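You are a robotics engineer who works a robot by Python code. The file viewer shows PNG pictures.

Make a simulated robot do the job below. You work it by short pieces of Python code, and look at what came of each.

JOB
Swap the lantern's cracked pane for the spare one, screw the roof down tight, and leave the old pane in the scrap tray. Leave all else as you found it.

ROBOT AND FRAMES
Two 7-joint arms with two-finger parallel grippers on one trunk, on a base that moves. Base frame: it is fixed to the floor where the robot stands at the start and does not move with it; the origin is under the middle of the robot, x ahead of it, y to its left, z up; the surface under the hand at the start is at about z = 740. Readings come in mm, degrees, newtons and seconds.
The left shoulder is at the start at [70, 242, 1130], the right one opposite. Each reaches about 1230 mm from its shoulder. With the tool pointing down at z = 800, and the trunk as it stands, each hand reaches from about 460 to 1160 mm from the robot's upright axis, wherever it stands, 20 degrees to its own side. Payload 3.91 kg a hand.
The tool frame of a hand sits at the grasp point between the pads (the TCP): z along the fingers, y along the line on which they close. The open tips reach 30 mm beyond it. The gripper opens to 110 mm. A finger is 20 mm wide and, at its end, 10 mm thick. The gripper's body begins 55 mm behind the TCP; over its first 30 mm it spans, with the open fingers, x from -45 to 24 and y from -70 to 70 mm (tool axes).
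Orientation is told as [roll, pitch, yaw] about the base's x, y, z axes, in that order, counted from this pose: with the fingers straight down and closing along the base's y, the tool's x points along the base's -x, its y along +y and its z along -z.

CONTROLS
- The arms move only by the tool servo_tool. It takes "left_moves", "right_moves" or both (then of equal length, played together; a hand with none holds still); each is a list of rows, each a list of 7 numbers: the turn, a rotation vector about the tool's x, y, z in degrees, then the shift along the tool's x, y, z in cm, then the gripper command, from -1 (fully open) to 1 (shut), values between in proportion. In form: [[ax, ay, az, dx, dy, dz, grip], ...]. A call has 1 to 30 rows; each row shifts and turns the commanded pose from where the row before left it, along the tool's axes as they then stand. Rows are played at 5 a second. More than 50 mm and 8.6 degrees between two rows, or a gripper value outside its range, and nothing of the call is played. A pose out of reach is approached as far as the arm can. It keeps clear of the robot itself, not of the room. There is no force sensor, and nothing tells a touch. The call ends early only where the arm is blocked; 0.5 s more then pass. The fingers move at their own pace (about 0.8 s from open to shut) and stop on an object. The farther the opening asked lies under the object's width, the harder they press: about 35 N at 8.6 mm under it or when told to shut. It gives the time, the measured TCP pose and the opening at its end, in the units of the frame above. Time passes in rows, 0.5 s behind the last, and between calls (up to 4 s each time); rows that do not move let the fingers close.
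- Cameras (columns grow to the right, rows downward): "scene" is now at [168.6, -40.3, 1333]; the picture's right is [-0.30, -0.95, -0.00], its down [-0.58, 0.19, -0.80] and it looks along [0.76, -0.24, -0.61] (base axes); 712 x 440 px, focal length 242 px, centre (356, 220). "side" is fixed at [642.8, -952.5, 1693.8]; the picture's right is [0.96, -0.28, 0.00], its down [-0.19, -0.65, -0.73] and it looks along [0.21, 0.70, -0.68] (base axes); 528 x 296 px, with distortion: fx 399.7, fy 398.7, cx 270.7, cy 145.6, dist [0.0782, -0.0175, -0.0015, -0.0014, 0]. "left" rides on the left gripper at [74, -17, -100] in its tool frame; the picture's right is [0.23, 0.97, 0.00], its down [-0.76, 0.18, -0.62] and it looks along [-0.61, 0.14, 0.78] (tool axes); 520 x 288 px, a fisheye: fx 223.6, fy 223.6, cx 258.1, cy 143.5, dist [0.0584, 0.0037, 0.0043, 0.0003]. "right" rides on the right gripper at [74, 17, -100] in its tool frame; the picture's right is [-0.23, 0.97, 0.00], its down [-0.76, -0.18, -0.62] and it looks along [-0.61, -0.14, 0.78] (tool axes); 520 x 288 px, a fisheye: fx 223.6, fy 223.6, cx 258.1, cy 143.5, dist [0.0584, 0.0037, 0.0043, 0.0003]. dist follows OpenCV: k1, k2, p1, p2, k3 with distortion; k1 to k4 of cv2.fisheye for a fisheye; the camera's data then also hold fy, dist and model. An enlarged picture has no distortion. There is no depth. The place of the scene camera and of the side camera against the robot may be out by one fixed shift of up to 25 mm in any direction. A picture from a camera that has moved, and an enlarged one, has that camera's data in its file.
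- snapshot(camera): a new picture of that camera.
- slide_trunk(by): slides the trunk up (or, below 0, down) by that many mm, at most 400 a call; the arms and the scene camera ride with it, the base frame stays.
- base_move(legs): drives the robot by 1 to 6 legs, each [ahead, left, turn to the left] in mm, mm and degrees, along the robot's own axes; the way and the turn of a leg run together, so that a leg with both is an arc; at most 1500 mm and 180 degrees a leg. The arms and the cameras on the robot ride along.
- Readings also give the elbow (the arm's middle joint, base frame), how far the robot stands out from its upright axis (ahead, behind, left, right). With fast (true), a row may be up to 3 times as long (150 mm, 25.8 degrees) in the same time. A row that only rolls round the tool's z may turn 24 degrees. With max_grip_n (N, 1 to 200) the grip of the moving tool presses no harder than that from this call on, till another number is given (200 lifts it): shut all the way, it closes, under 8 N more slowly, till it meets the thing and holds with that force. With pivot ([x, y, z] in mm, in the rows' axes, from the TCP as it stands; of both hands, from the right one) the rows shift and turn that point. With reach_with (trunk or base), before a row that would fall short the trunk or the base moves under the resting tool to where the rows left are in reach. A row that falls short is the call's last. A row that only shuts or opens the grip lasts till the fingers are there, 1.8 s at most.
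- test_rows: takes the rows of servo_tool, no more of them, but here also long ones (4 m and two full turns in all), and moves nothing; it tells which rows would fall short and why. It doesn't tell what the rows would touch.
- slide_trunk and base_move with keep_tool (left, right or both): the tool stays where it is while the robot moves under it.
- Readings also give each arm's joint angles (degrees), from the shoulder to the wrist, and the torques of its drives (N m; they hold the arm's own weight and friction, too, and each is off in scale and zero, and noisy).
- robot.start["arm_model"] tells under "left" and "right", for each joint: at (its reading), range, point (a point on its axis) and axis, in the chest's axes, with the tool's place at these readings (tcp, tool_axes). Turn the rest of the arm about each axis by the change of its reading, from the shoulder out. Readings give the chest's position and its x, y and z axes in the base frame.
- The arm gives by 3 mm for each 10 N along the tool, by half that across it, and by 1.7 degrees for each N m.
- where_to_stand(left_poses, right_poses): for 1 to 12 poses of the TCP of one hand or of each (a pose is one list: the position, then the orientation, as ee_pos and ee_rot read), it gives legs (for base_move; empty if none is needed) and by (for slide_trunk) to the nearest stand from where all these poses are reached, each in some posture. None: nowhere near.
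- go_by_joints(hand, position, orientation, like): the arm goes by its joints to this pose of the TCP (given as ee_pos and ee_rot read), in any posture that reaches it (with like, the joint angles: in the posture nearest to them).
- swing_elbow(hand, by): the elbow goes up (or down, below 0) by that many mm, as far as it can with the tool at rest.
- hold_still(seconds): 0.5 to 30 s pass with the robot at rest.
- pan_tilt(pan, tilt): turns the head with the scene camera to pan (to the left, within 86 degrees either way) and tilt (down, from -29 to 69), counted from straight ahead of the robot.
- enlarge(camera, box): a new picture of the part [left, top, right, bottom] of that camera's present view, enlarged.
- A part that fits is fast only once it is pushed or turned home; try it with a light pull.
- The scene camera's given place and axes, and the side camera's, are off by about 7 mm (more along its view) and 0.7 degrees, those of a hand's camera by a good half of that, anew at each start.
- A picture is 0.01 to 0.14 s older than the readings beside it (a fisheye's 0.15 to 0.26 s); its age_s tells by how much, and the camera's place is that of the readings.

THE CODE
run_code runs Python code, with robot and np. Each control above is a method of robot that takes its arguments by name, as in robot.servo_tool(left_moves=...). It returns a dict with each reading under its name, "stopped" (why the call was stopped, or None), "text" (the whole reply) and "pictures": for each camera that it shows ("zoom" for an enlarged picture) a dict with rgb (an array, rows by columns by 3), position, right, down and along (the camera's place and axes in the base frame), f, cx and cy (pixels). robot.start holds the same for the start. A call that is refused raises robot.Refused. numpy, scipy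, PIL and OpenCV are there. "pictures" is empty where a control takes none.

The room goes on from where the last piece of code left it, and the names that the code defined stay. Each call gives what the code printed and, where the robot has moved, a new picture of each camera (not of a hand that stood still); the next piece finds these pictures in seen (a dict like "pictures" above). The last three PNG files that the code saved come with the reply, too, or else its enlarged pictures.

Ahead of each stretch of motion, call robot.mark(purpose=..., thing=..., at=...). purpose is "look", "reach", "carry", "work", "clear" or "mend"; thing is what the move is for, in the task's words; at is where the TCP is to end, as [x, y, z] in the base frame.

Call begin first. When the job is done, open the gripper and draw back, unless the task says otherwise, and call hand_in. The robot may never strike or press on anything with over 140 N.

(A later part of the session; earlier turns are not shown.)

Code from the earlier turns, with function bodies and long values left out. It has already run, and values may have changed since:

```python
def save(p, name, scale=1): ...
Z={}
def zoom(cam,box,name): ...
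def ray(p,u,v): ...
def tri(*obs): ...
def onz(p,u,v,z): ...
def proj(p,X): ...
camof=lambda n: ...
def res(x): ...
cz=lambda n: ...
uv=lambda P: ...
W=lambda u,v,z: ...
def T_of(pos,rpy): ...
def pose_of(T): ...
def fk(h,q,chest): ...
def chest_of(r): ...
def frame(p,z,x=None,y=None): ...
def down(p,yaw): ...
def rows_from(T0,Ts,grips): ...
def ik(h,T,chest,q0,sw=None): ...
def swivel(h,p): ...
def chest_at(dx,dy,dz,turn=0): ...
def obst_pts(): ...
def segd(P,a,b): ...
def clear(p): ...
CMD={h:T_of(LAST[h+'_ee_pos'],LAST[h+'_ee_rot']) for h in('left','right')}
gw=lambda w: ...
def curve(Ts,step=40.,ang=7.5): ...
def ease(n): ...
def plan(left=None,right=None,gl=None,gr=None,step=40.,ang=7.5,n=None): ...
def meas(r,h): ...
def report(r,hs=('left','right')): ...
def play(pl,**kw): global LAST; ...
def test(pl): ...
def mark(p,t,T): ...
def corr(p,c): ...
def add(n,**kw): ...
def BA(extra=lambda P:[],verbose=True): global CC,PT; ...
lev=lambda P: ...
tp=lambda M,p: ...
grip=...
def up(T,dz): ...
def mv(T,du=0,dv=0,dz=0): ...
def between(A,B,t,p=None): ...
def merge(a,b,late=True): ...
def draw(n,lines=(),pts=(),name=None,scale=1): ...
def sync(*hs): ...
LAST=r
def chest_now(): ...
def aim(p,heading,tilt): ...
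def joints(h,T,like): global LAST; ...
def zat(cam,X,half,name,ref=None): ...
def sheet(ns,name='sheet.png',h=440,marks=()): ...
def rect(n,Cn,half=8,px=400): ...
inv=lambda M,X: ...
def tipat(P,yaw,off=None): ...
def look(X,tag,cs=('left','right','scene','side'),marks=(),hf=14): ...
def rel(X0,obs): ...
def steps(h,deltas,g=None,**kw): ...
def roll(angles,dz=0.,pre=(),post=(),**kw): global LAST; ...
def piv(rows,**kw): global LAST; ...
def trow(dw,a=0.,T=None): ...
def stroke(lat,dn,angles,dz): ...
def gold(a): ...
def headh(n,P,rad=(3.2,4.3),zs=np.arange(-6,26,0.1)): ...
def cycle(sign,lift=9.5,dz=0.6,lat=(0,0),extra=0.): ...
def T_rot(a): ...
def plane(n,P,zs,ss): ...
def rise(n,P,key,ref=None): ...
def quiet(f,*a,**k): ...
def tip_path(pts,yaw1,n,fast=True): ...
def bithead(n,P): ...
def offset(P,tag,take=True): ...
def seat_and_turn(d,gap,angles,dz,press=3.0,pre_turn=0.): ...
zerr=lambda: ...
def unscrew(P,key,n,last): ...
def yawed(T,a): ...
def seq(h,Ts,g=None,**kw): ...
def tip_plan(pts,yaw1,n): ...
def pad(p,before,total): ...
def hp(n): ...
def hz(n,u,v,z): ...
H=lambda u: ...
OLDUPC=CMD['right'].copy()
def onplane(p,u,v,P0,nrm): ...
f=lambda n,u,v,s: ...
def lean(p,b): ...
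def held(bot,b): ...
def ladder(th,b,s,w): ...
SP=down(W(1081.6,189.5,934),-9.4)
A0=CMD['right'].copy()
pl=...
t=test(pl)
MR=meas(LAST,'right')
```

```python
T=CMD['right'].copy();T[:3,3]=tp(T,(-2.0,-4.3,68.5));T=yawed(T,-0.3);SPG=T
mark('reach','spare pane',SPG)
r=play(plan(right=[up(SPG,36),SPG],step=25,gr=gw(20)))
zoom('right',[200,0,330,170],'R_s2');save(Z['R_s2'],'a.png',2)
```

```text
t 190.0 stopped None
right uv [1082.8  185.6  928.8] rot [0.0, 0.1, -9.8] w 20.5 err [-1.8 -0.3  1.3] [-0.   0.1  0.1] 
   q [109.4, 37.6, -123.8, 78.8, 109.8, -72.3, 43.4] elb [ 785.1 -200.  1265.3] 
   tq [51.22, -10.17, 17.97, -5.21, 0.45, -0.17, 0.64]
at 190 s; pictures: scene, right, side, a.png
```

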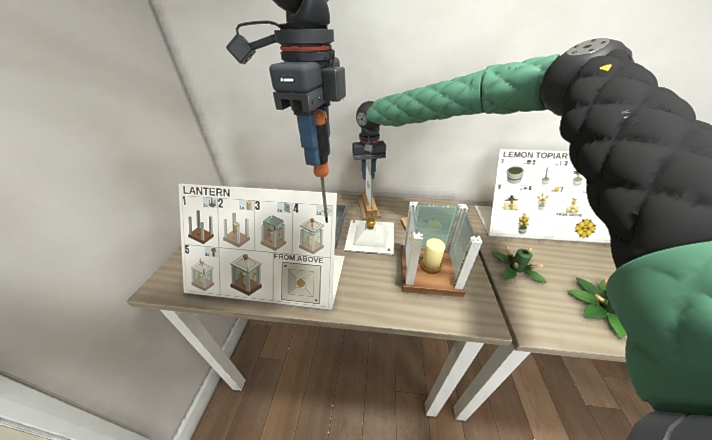

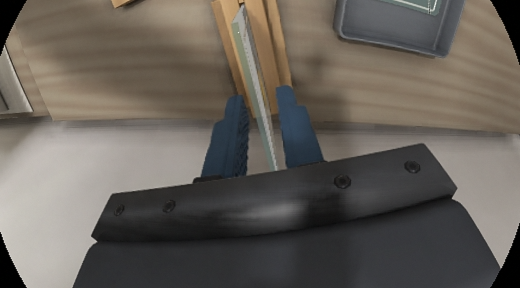

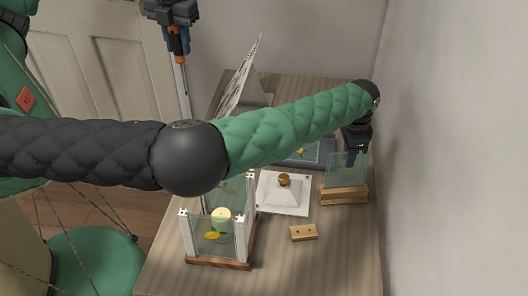

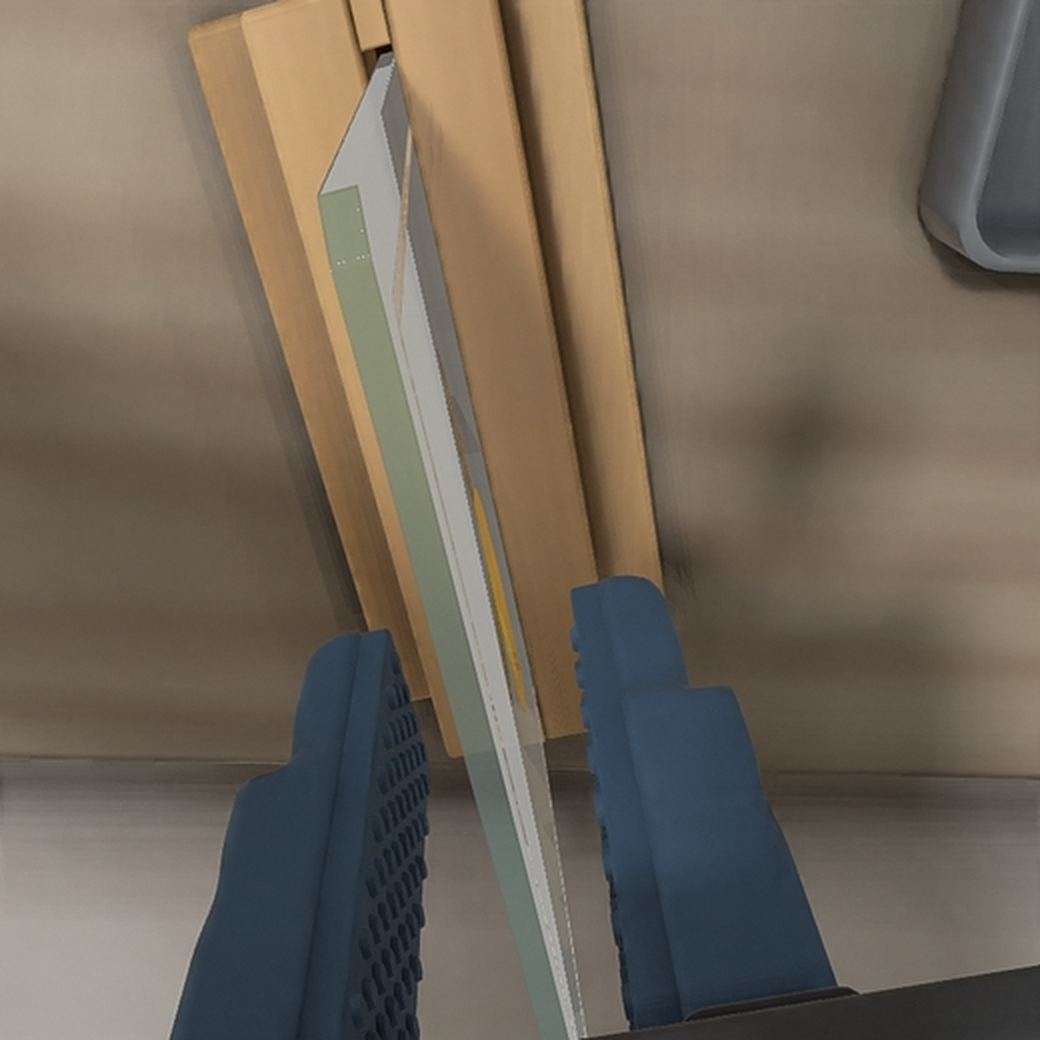

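```python
r=grip('right',1.)
mark('carry','spare pane',OLDUPC)
A0=CMD['right'].copy()
Ts=[up(A0,x) for x in(4,12,24,40,60)]
r=seq('right',Ts)
zoom('scene',[340,130,400,225],'sc_s3');save(Z['sc_s3'],'c.png',1)
```

```text
t 190.5 stopped None
right uv [1083.2  186.1  928.8] rot [0.0, 0.2, -9.8] w 2.4 err [-1.4  0.2  1.3] [-0.   0.2  0.1] 
   q [109.4, 37.5, -123.7, 78.7, 109.9, -72.4, 43.3] elb [ 781.7 -203.2 1267.2] 
   tq [52.06, -10.68, 16.57, -3.88, 0.4, -0.08, 0.7]
t 192.0 stopped None
right uv [1085.6  186.6  987.3] rot [0.1, 0.2, -9.8] w 2.3 err [ 0.9  0.7 -0.2] [-0.1  0.2  0.1] 
   q [112.5, 37.8, -122.3, 78.1, 111.3, -76.5, 42.6] elb [ 776.5 -207.6 1289.1] 
   tq [51.61, -9.65, 18.4, -4.68, 0.41, -0.11, 0.65]
at 192 s; pictures: scene, right, side, c.png
```

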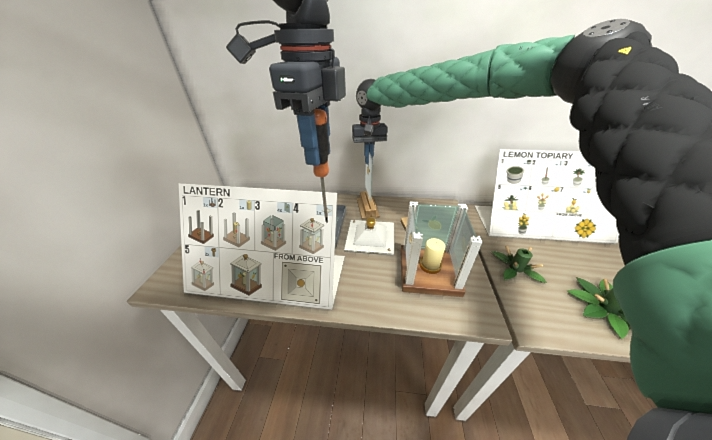

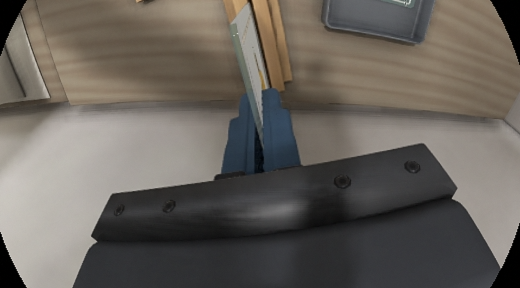

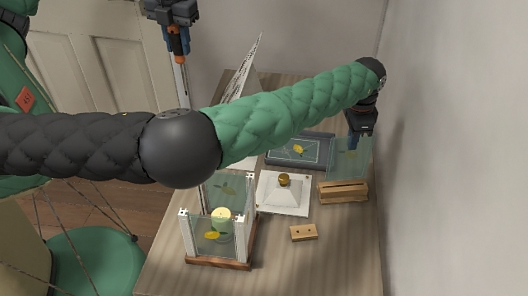

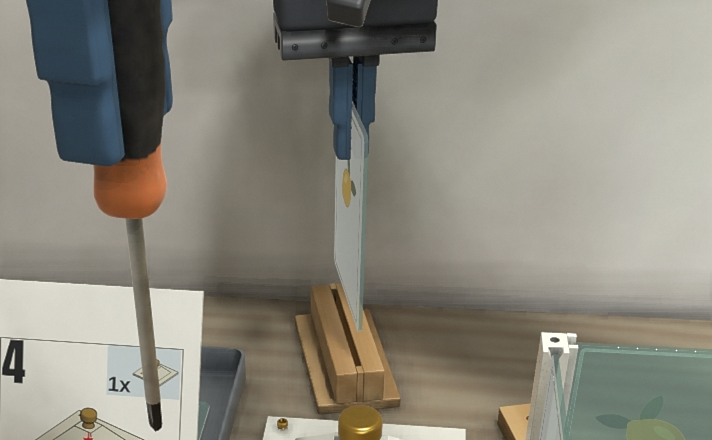

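```python
A0=CMD['right'].copy()
pl=plan(right=[between(A0,OLDUPC,.15,W(1055,170,1060)),between(A0,OLDUPC,.5,W(940,100,1140)),between(A0,OLDUPC,.85,W(790,15,1150)),OLDUPC]);t=test(pl);print(t)
if 'every row' in t:
    r=play(pl)
    zoom('scene',[405,195,495,260],'sc_n1');save(Z['sc_n1'],'a.png',1.5)
    zoom('right',[210,0,300,100],'R_n1');save(Z['R_n1'],'b.png',2)
    zoom('side',[160,150,240,230],'sd_n1');save(Z['sd_n1'],'c.png',2)
```

```text
every row is in reach
t 195.3 stopped None
right uv [ 704.6  -20.5 1131.6] rot [0.0, 0.0, 65.6] w 2.3 err [ 0.9 -2.2  1.6] [0.  0.  0.1] 
   q [135.4, 73.8, -113.2, 134.3, 112.5, -96.4, -6.7] elb [ 600.5 -506.  1256. ] 
   tq [19.77, -24.95, 14.18, -4.8, 0.45, -0.38, 0.64]
at 195 s; pictures: scene, right, side, a.png, b.png, c.png
```

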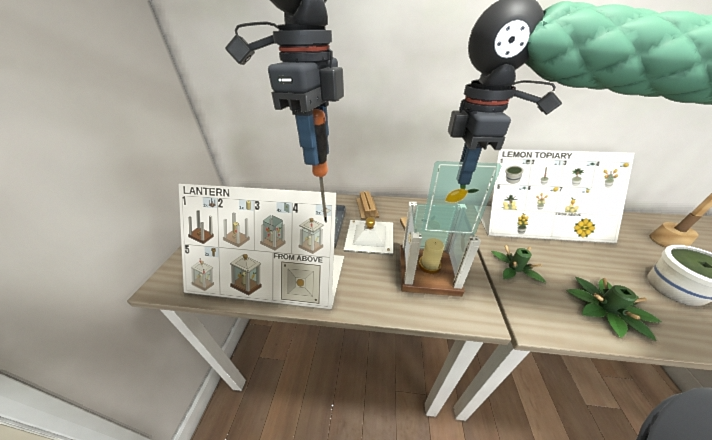

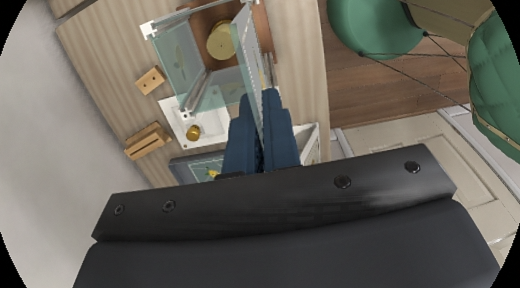

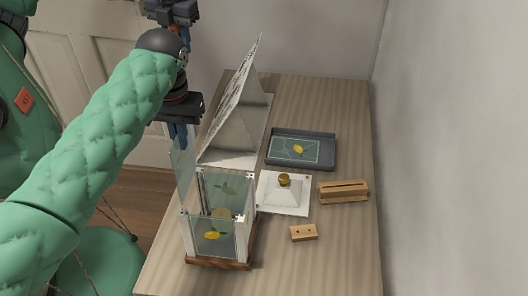

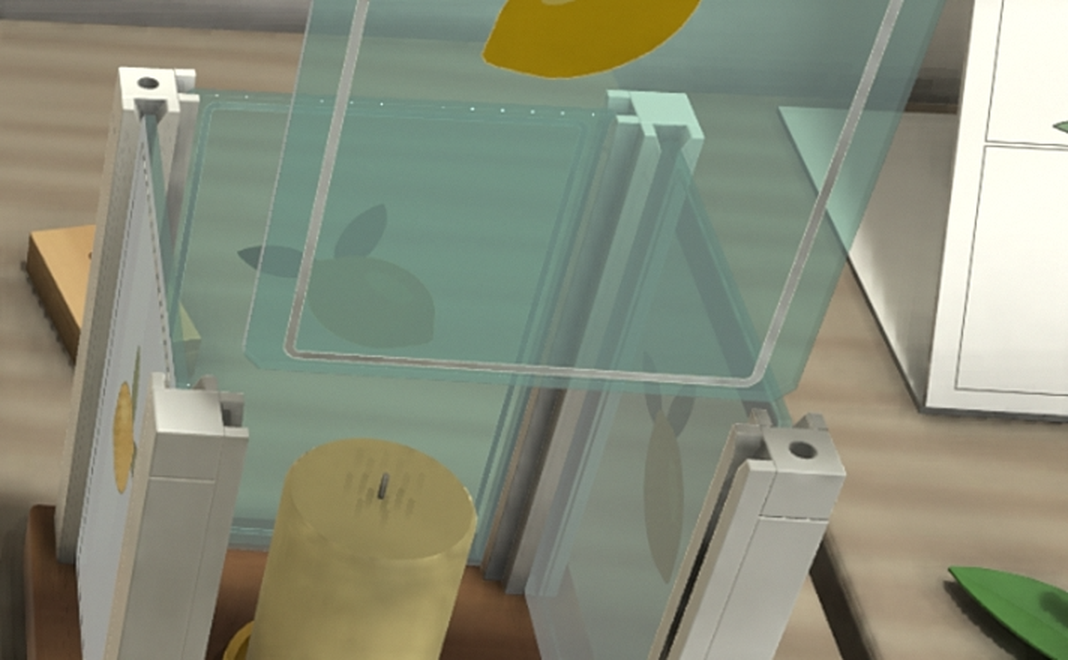

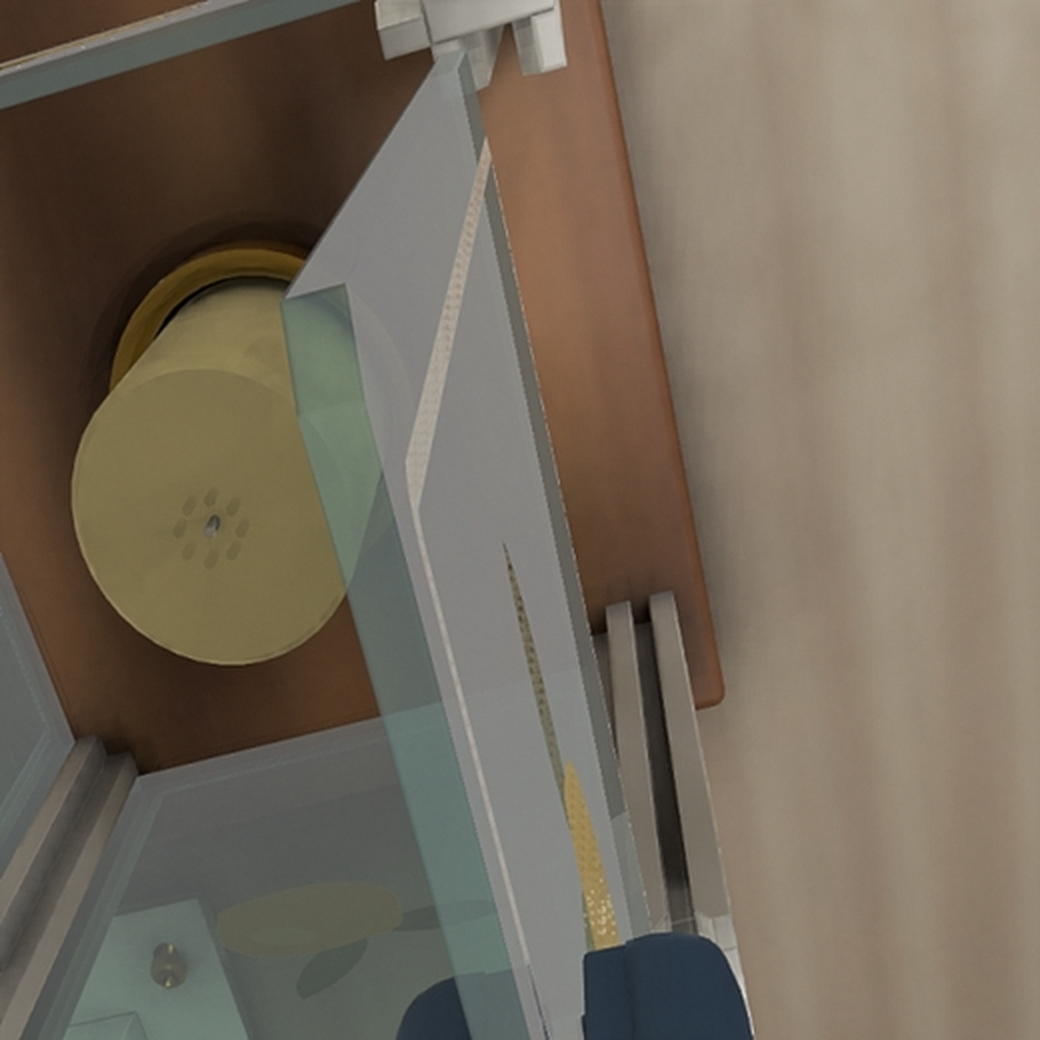

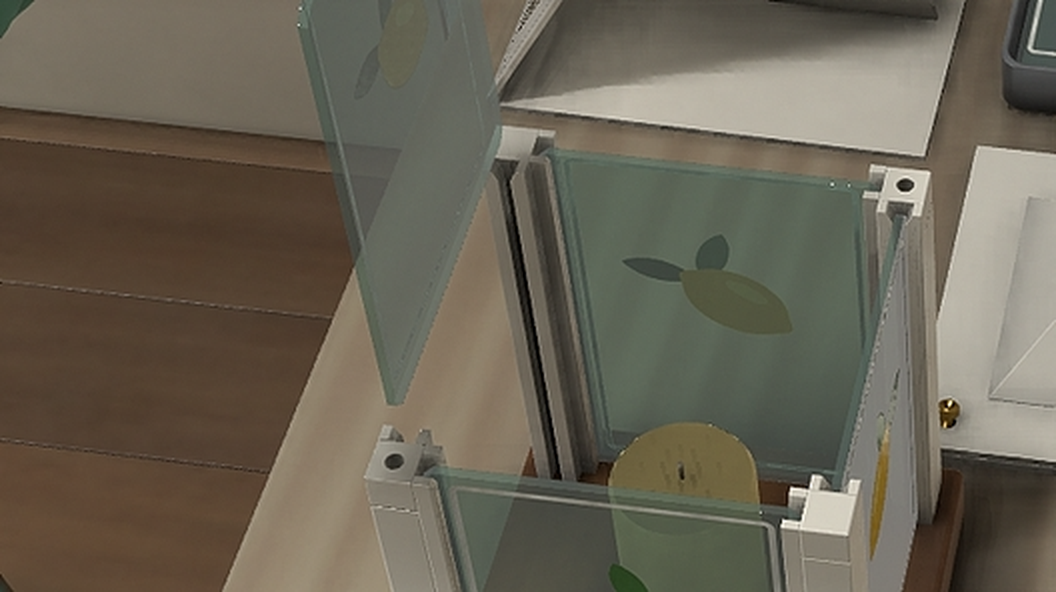

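```python
zoom('scene',[405,195,495,260],'sc_n2');save(Z['sc_n2'],'a.png',1.5)
zoom('right',[210,0,300,100],'R_n2');save(Z['R_n2'],'b.png',2)
zoom('side',[160,150,240,230],'sd_n2');save(Z['sd_n2'],'c.png',2)
print(Z['R_n1']['position'],Z['R_n2']['position'],Z['R_n1']['age_s'],Z['R_n2']['age_s'],Z['R_p5']['position'])
```

```text
[ 588.  -364.4 1230.7] [ 588.  -364.4 1230.7] 0.235 0.235 [ 589.5 -362.9 1232.5]
at 195 s; pictures: a.png, b.png, c.png
```

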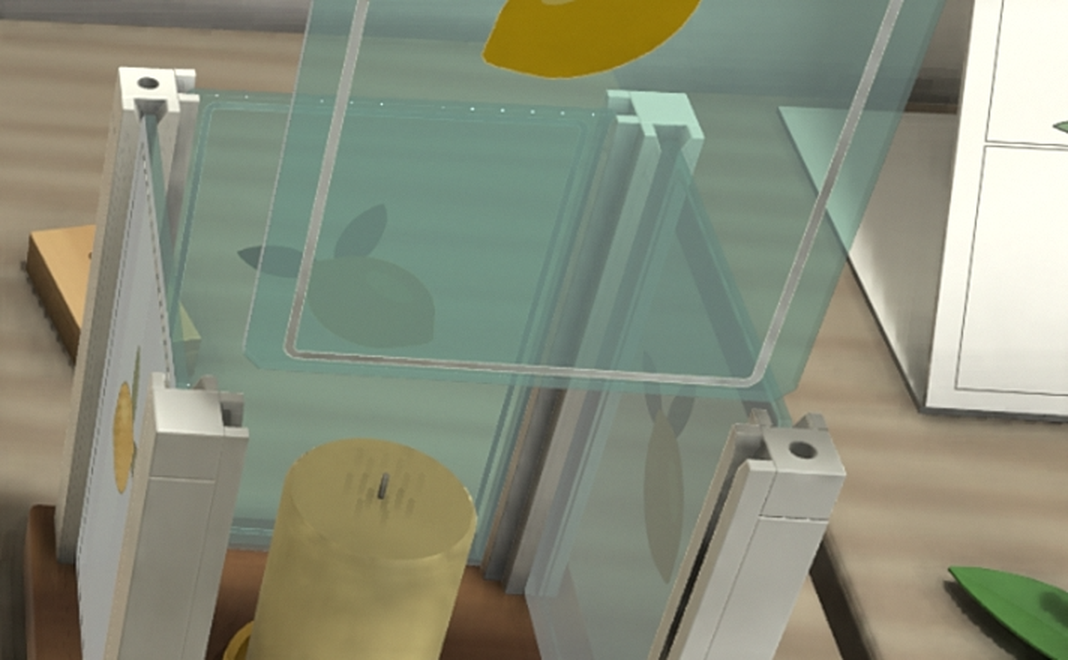

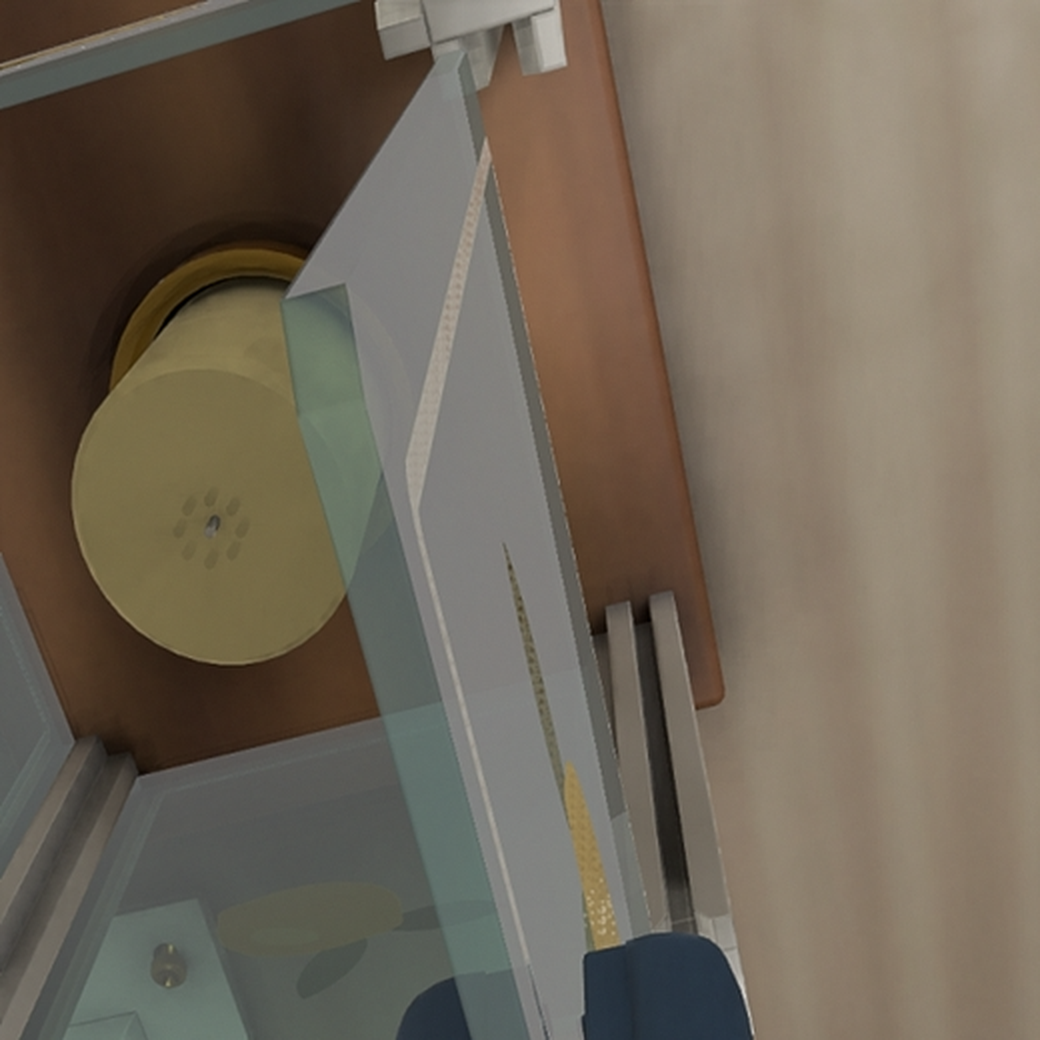

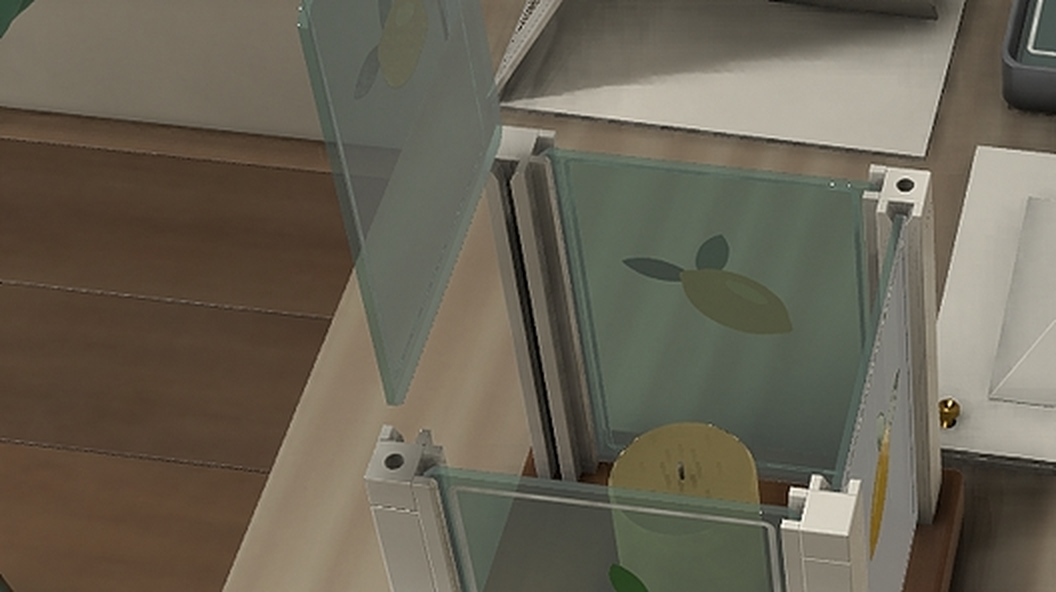

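```python
def rest():
    global LAST
    LAST=robot.hold_still(seconds=0.5);return LAST
report(rest(),['right'])
zoom('scene',[405,195,495,260],'sc_n2');save(Z['sc_n2'],'a.png',1.5)
zoom('right',[210,0,300,100],'R_n2');save(Z['R_n2'],'b.png',2)
zoom('side',[160,150,240,230],'sd_n2');save(Z['sd_n2'],'c.png',2)
print([Z[n]['age_s'] for n in('sc_n1','sd_n1','R_n1','sc_n2','sd_n2','R_n2')])
```

```text
t 195.8 stopped None
right uv [ 704.9  -20.6 1131.8] rot [0.0, 0.0, 65.6] w 2.3 err [ 1.2 -2.3  1.8] [0.  0.  0.1] 
   q [135.4, 73.8, -113.2, 134.2, 112.5, -96.5, -6.7] elb [ 600.4 -507.1 1258.7] 
   tq [20.51, -23.64, 14.41, -4.24, 0.53, -0.22, 0.63]
[0.03, 0.06, 0.235, 0.041, 0.038, 0.213]
at 196 s; pictures: scene, side, a.png, b.png, c.png
```

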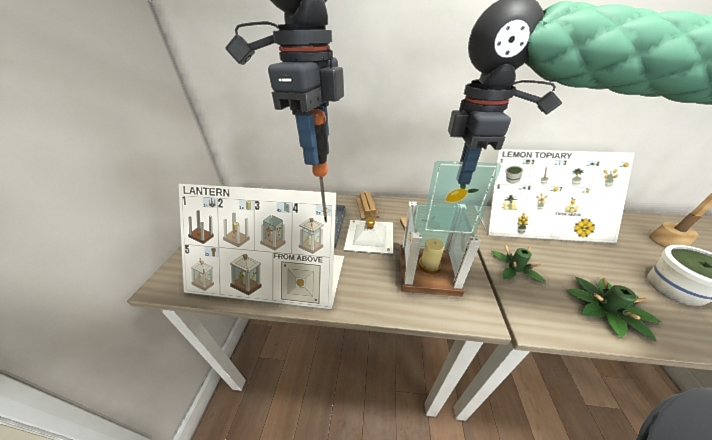

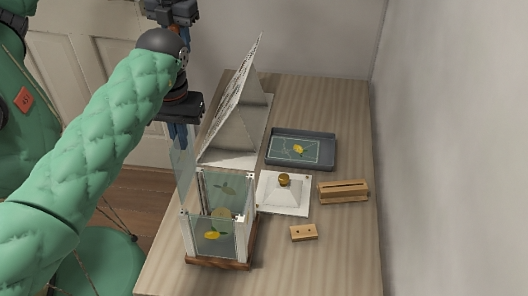

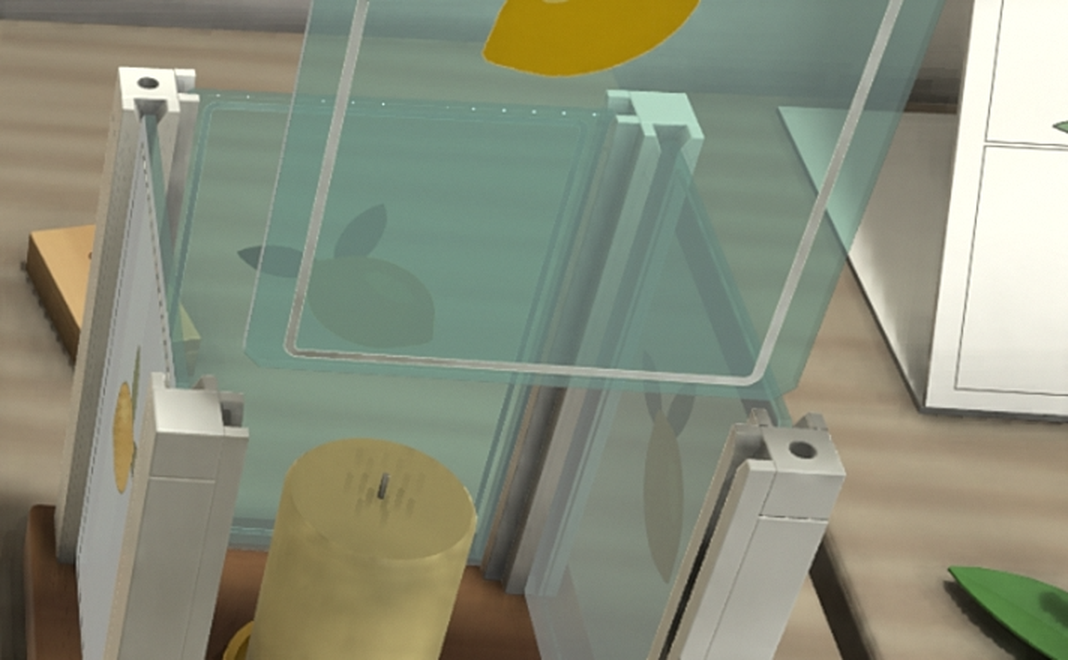

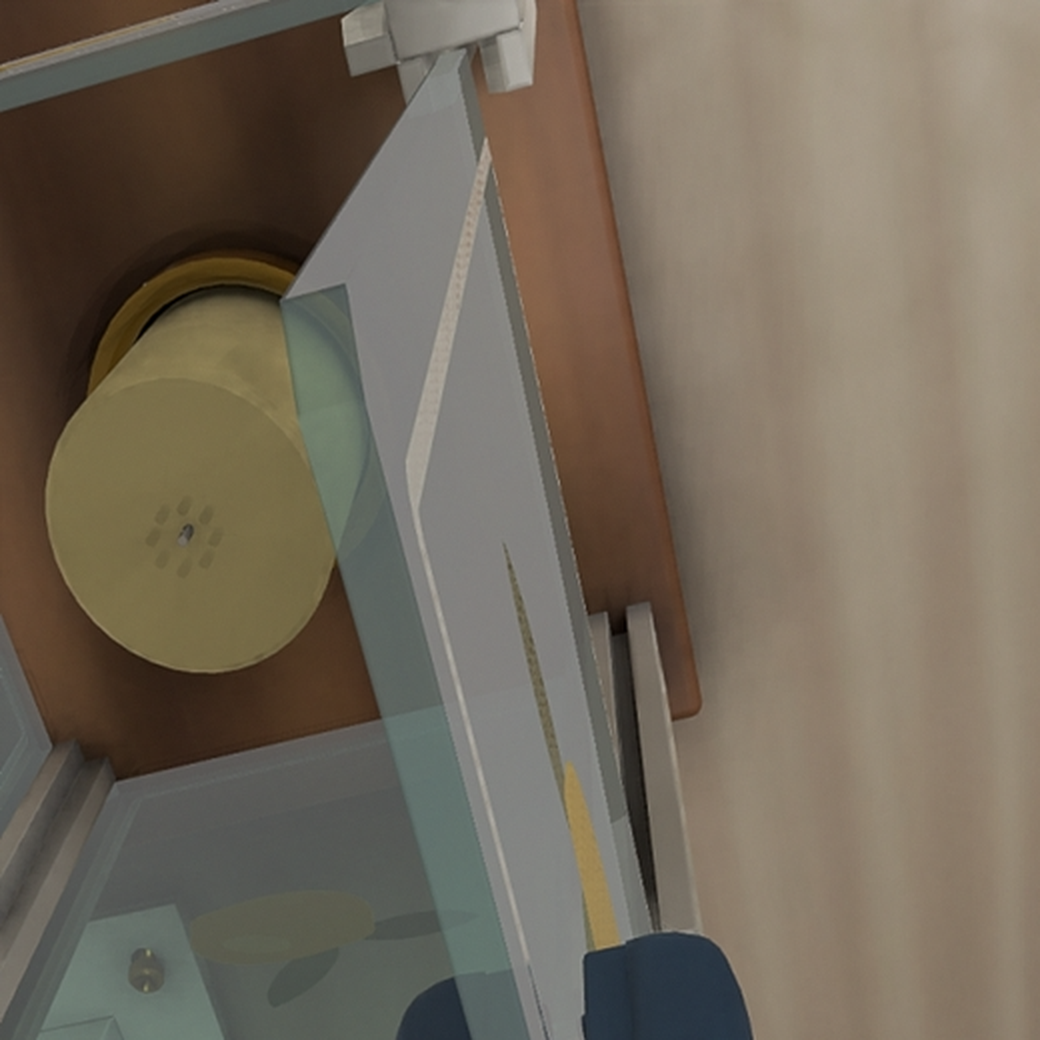

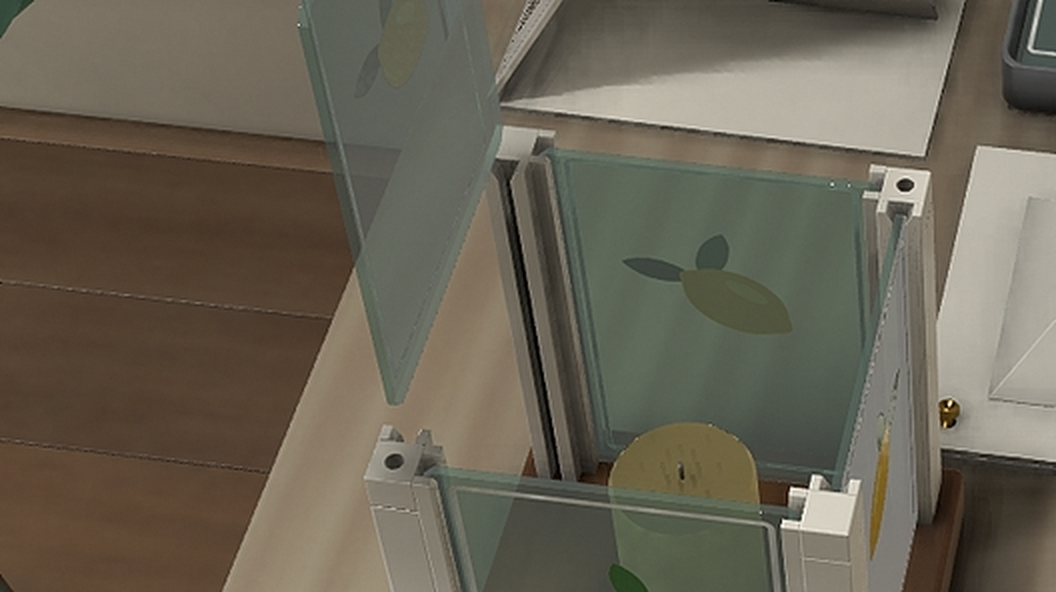

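```python
mark('carry','spare pane',mv(CMD['right'],0,1,-32))
r=steps('right',[(-0.2,1.0,-4),(0,0,-5),(0,0,-5),(0,0,-5),(0,0,-6),(0,0,-7)])
zoom('scene',[405,195,495,260],'sc_n3');save(Z['sc_n3'],'a.png',1.5)
zoom('right',[210,0,300,100],'R_n3');save(Z['R_n3'],'b.png',1)
zoom('side',[160,150,240,230],'sd_n3');save(Z['sd_n3'],'c.png',2)
```

```text
t 197.4 stopped None
right uv [ 704.2  -17.8 1097.3] rot [-0.4, 0.0, 65.9] w 2.3 err [ 0.7 -0.5 -0.7] [ 0.4 -0.  -0.2] 
   q [134.2, 74.3, -115.6, 136.0, 109.4, -93.9, -6.2] elb [ 603.3 -507.1 1245.5] 
   tq [20.03, -23.26, 14.53, -3.88, 0.9, -0.22, 0.65]
at 197 s; pictures: scene, right, side, a.png, b.png, c.png
```

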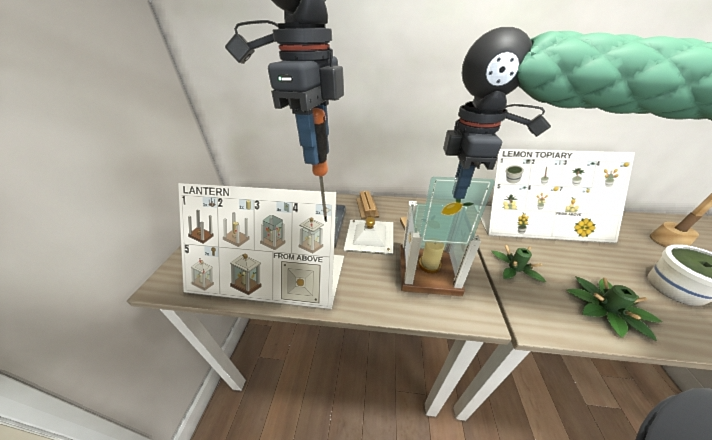

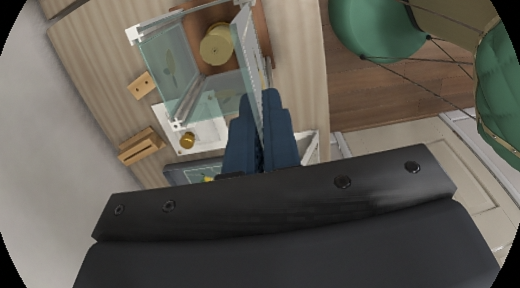

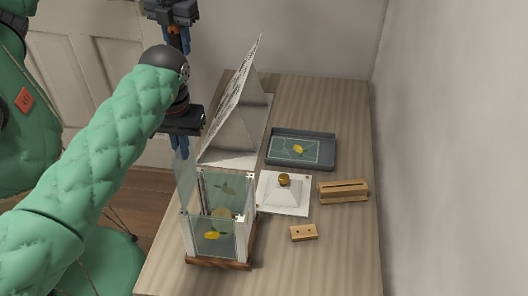

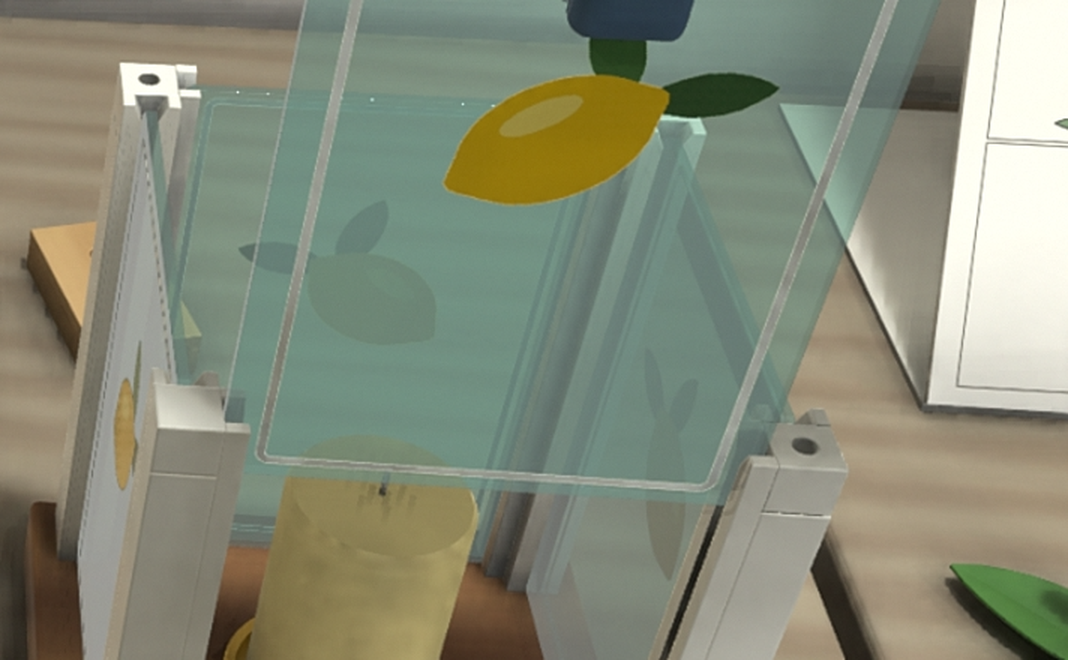

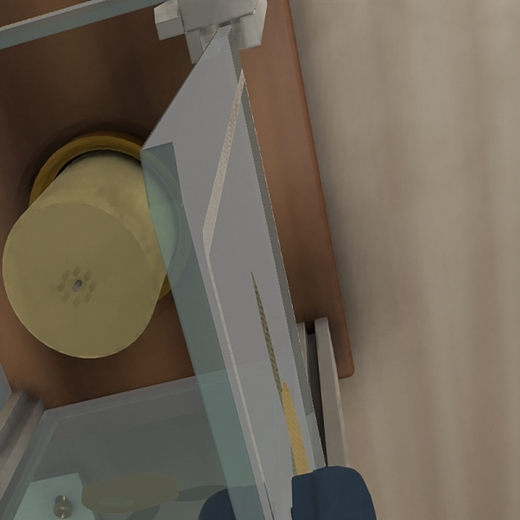

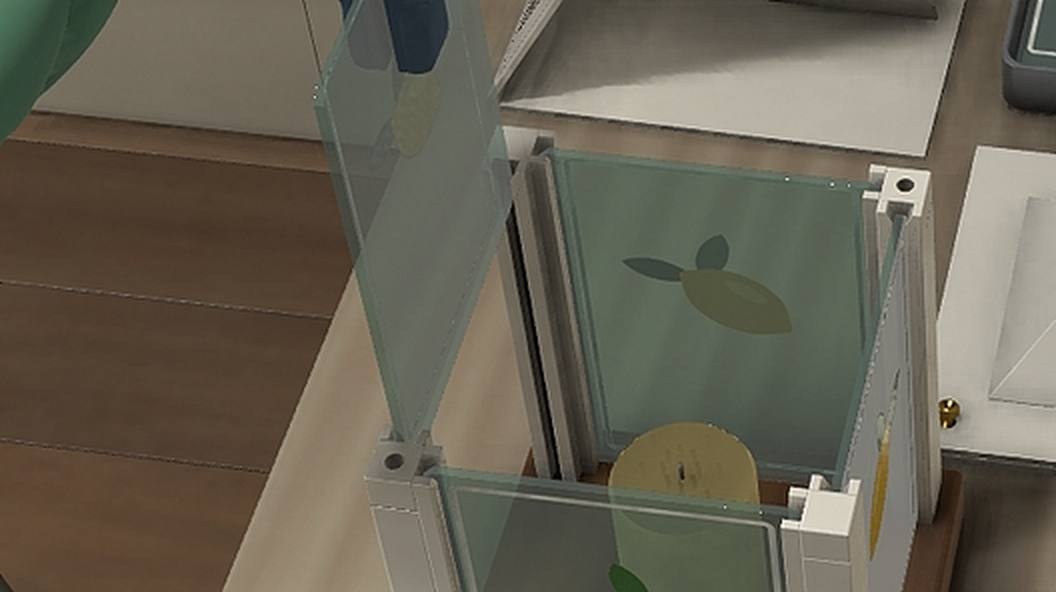

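```python
mark('carry','spare pane',mv(CMD['right'],0,0,-154))
r=steps('right',[(0,0,-10),(0,0,-16),(0,0,-20),(0,-0.3,-20),(0,0,-20),(0,0,-20),(0,0,-17),(0,0,-13),(0,0,-8),(0,0,-5),(0,0,-3),(0,0,-2)])
zoom('scene',[395,190,490,300],'sc_n4');sheet(['sc_p3','sc_n4'],'a.png')
zoom('right',[200,0,330,170],'R_n4');sheet(['R_p3','R_n4'],'b.png')
```

```text
t 200.0 stopped None
right uv [705.4 -18.6 946. ] rot [-0.1, 0.2, 65.7] w 2.3 err [ 1.9 -1.   2. ] [ 0.1  0.2 -0. ] 
   q [119.3, 76.0, -120.9, 139.2, 92.1, -83.4, -4.6] elb [ 611.8 -507.7 1199.9] 
   tq [15.7, -18.68, 11.53, 2.99, 1.47, -0.03, 0.61]
at 200 s; pictures: scene, right, side, a.png, b.png
```

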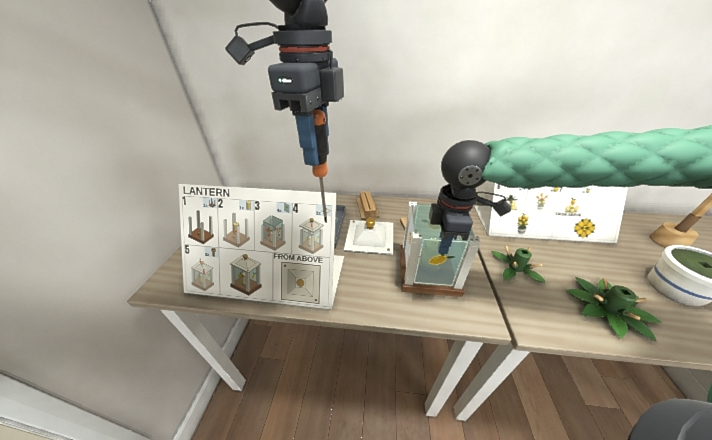

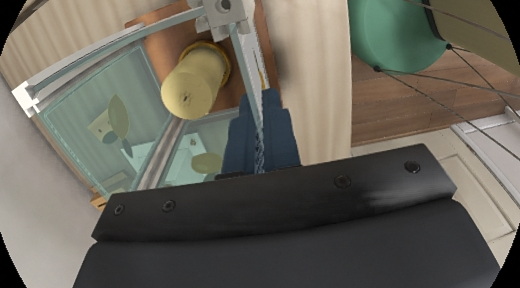

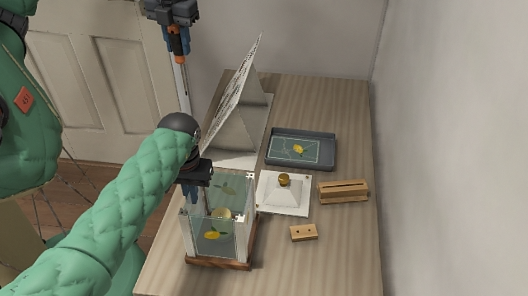

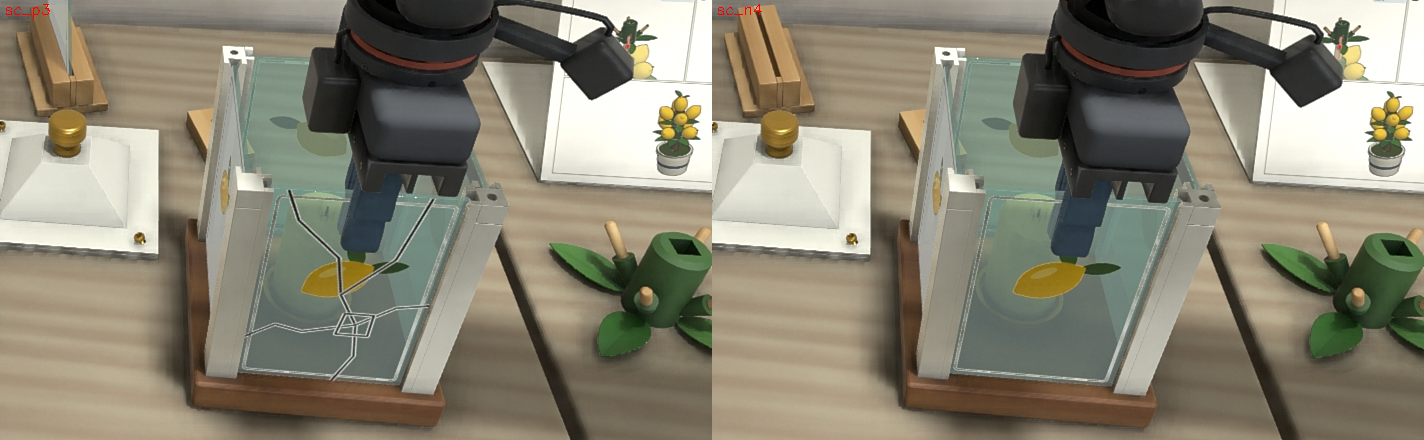

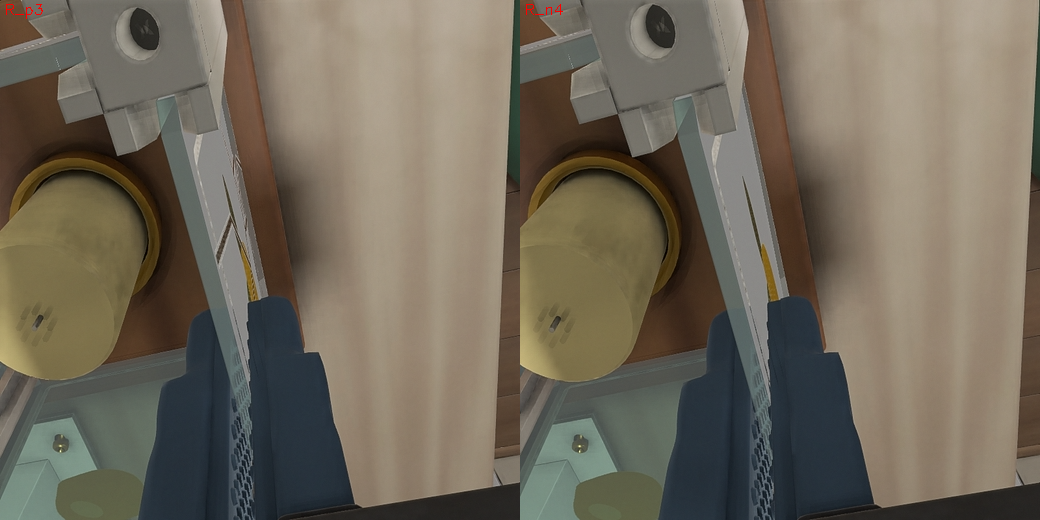

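```python
mark('clear','spare pane',up(CMD['right'],60))
r=grip('right',gw(28))
RK=down(W(910.3,167.2,836.5),66)
pl=plan(right=[up(CMD['right'],70),down(W(790,50,1045),66),down(W(892,150,1015),66),down(W(910,167,940),66),up(RK,40)],gr=gw(56))
for i in range(3): pl['right'][0][i][6]=gw(28)
t=test(pl);print(t)
if 'every row' in t:
    mark('reach','lantern roof',up(RK,40));r=play(pl);rest()
    zoom('right',[170,0,350,170],'R_k3');save(Z['R_k3'],'a.png',2)
    zoom('scene',[338,200,402,258],'sc_r4');save(Z['sc_r4'],'b.png')
    zat('left',W(845,101,772),16,'L_r4');save(Z['L_r4'],'c.png')
```

```text
t 200.8 stopped None
right uv [702.7 -18.4 944.2] rot [0.0, 0.2, 65.7] w 28.3 err [-0.8 -0.8  0.2] [-0.   0.2  0. ] 
   q [119.1, 75.9, -121.0, 139.3, 92.0, -83.2, -4.5] elb [ 614.3 -507.6 1198.8] 
   tq [20.02, -17.57, 14.92, 1.33, 0.5, -0.08, 0.63]
every row is in reach
t 204.2 stopped None
right uv [912.8 168.1 876.4] rot [0.2, 0.1, 66.2] w 56.2 err [ 2.5  0.9 -0.1] [-0.2  0.1 -0.2] 
   q [106.3, 47.9, -118.3, 105.6, 96.2, -71.6, -12.3] elb [ 767.5 -292.1 1227.8] 
   tq [42.53, -9.07, 18.22, -0.55, 0.34, 0.03, 0.65]
at 205 s; pictures: scene, right, side, a.png, b.png, c.png
```

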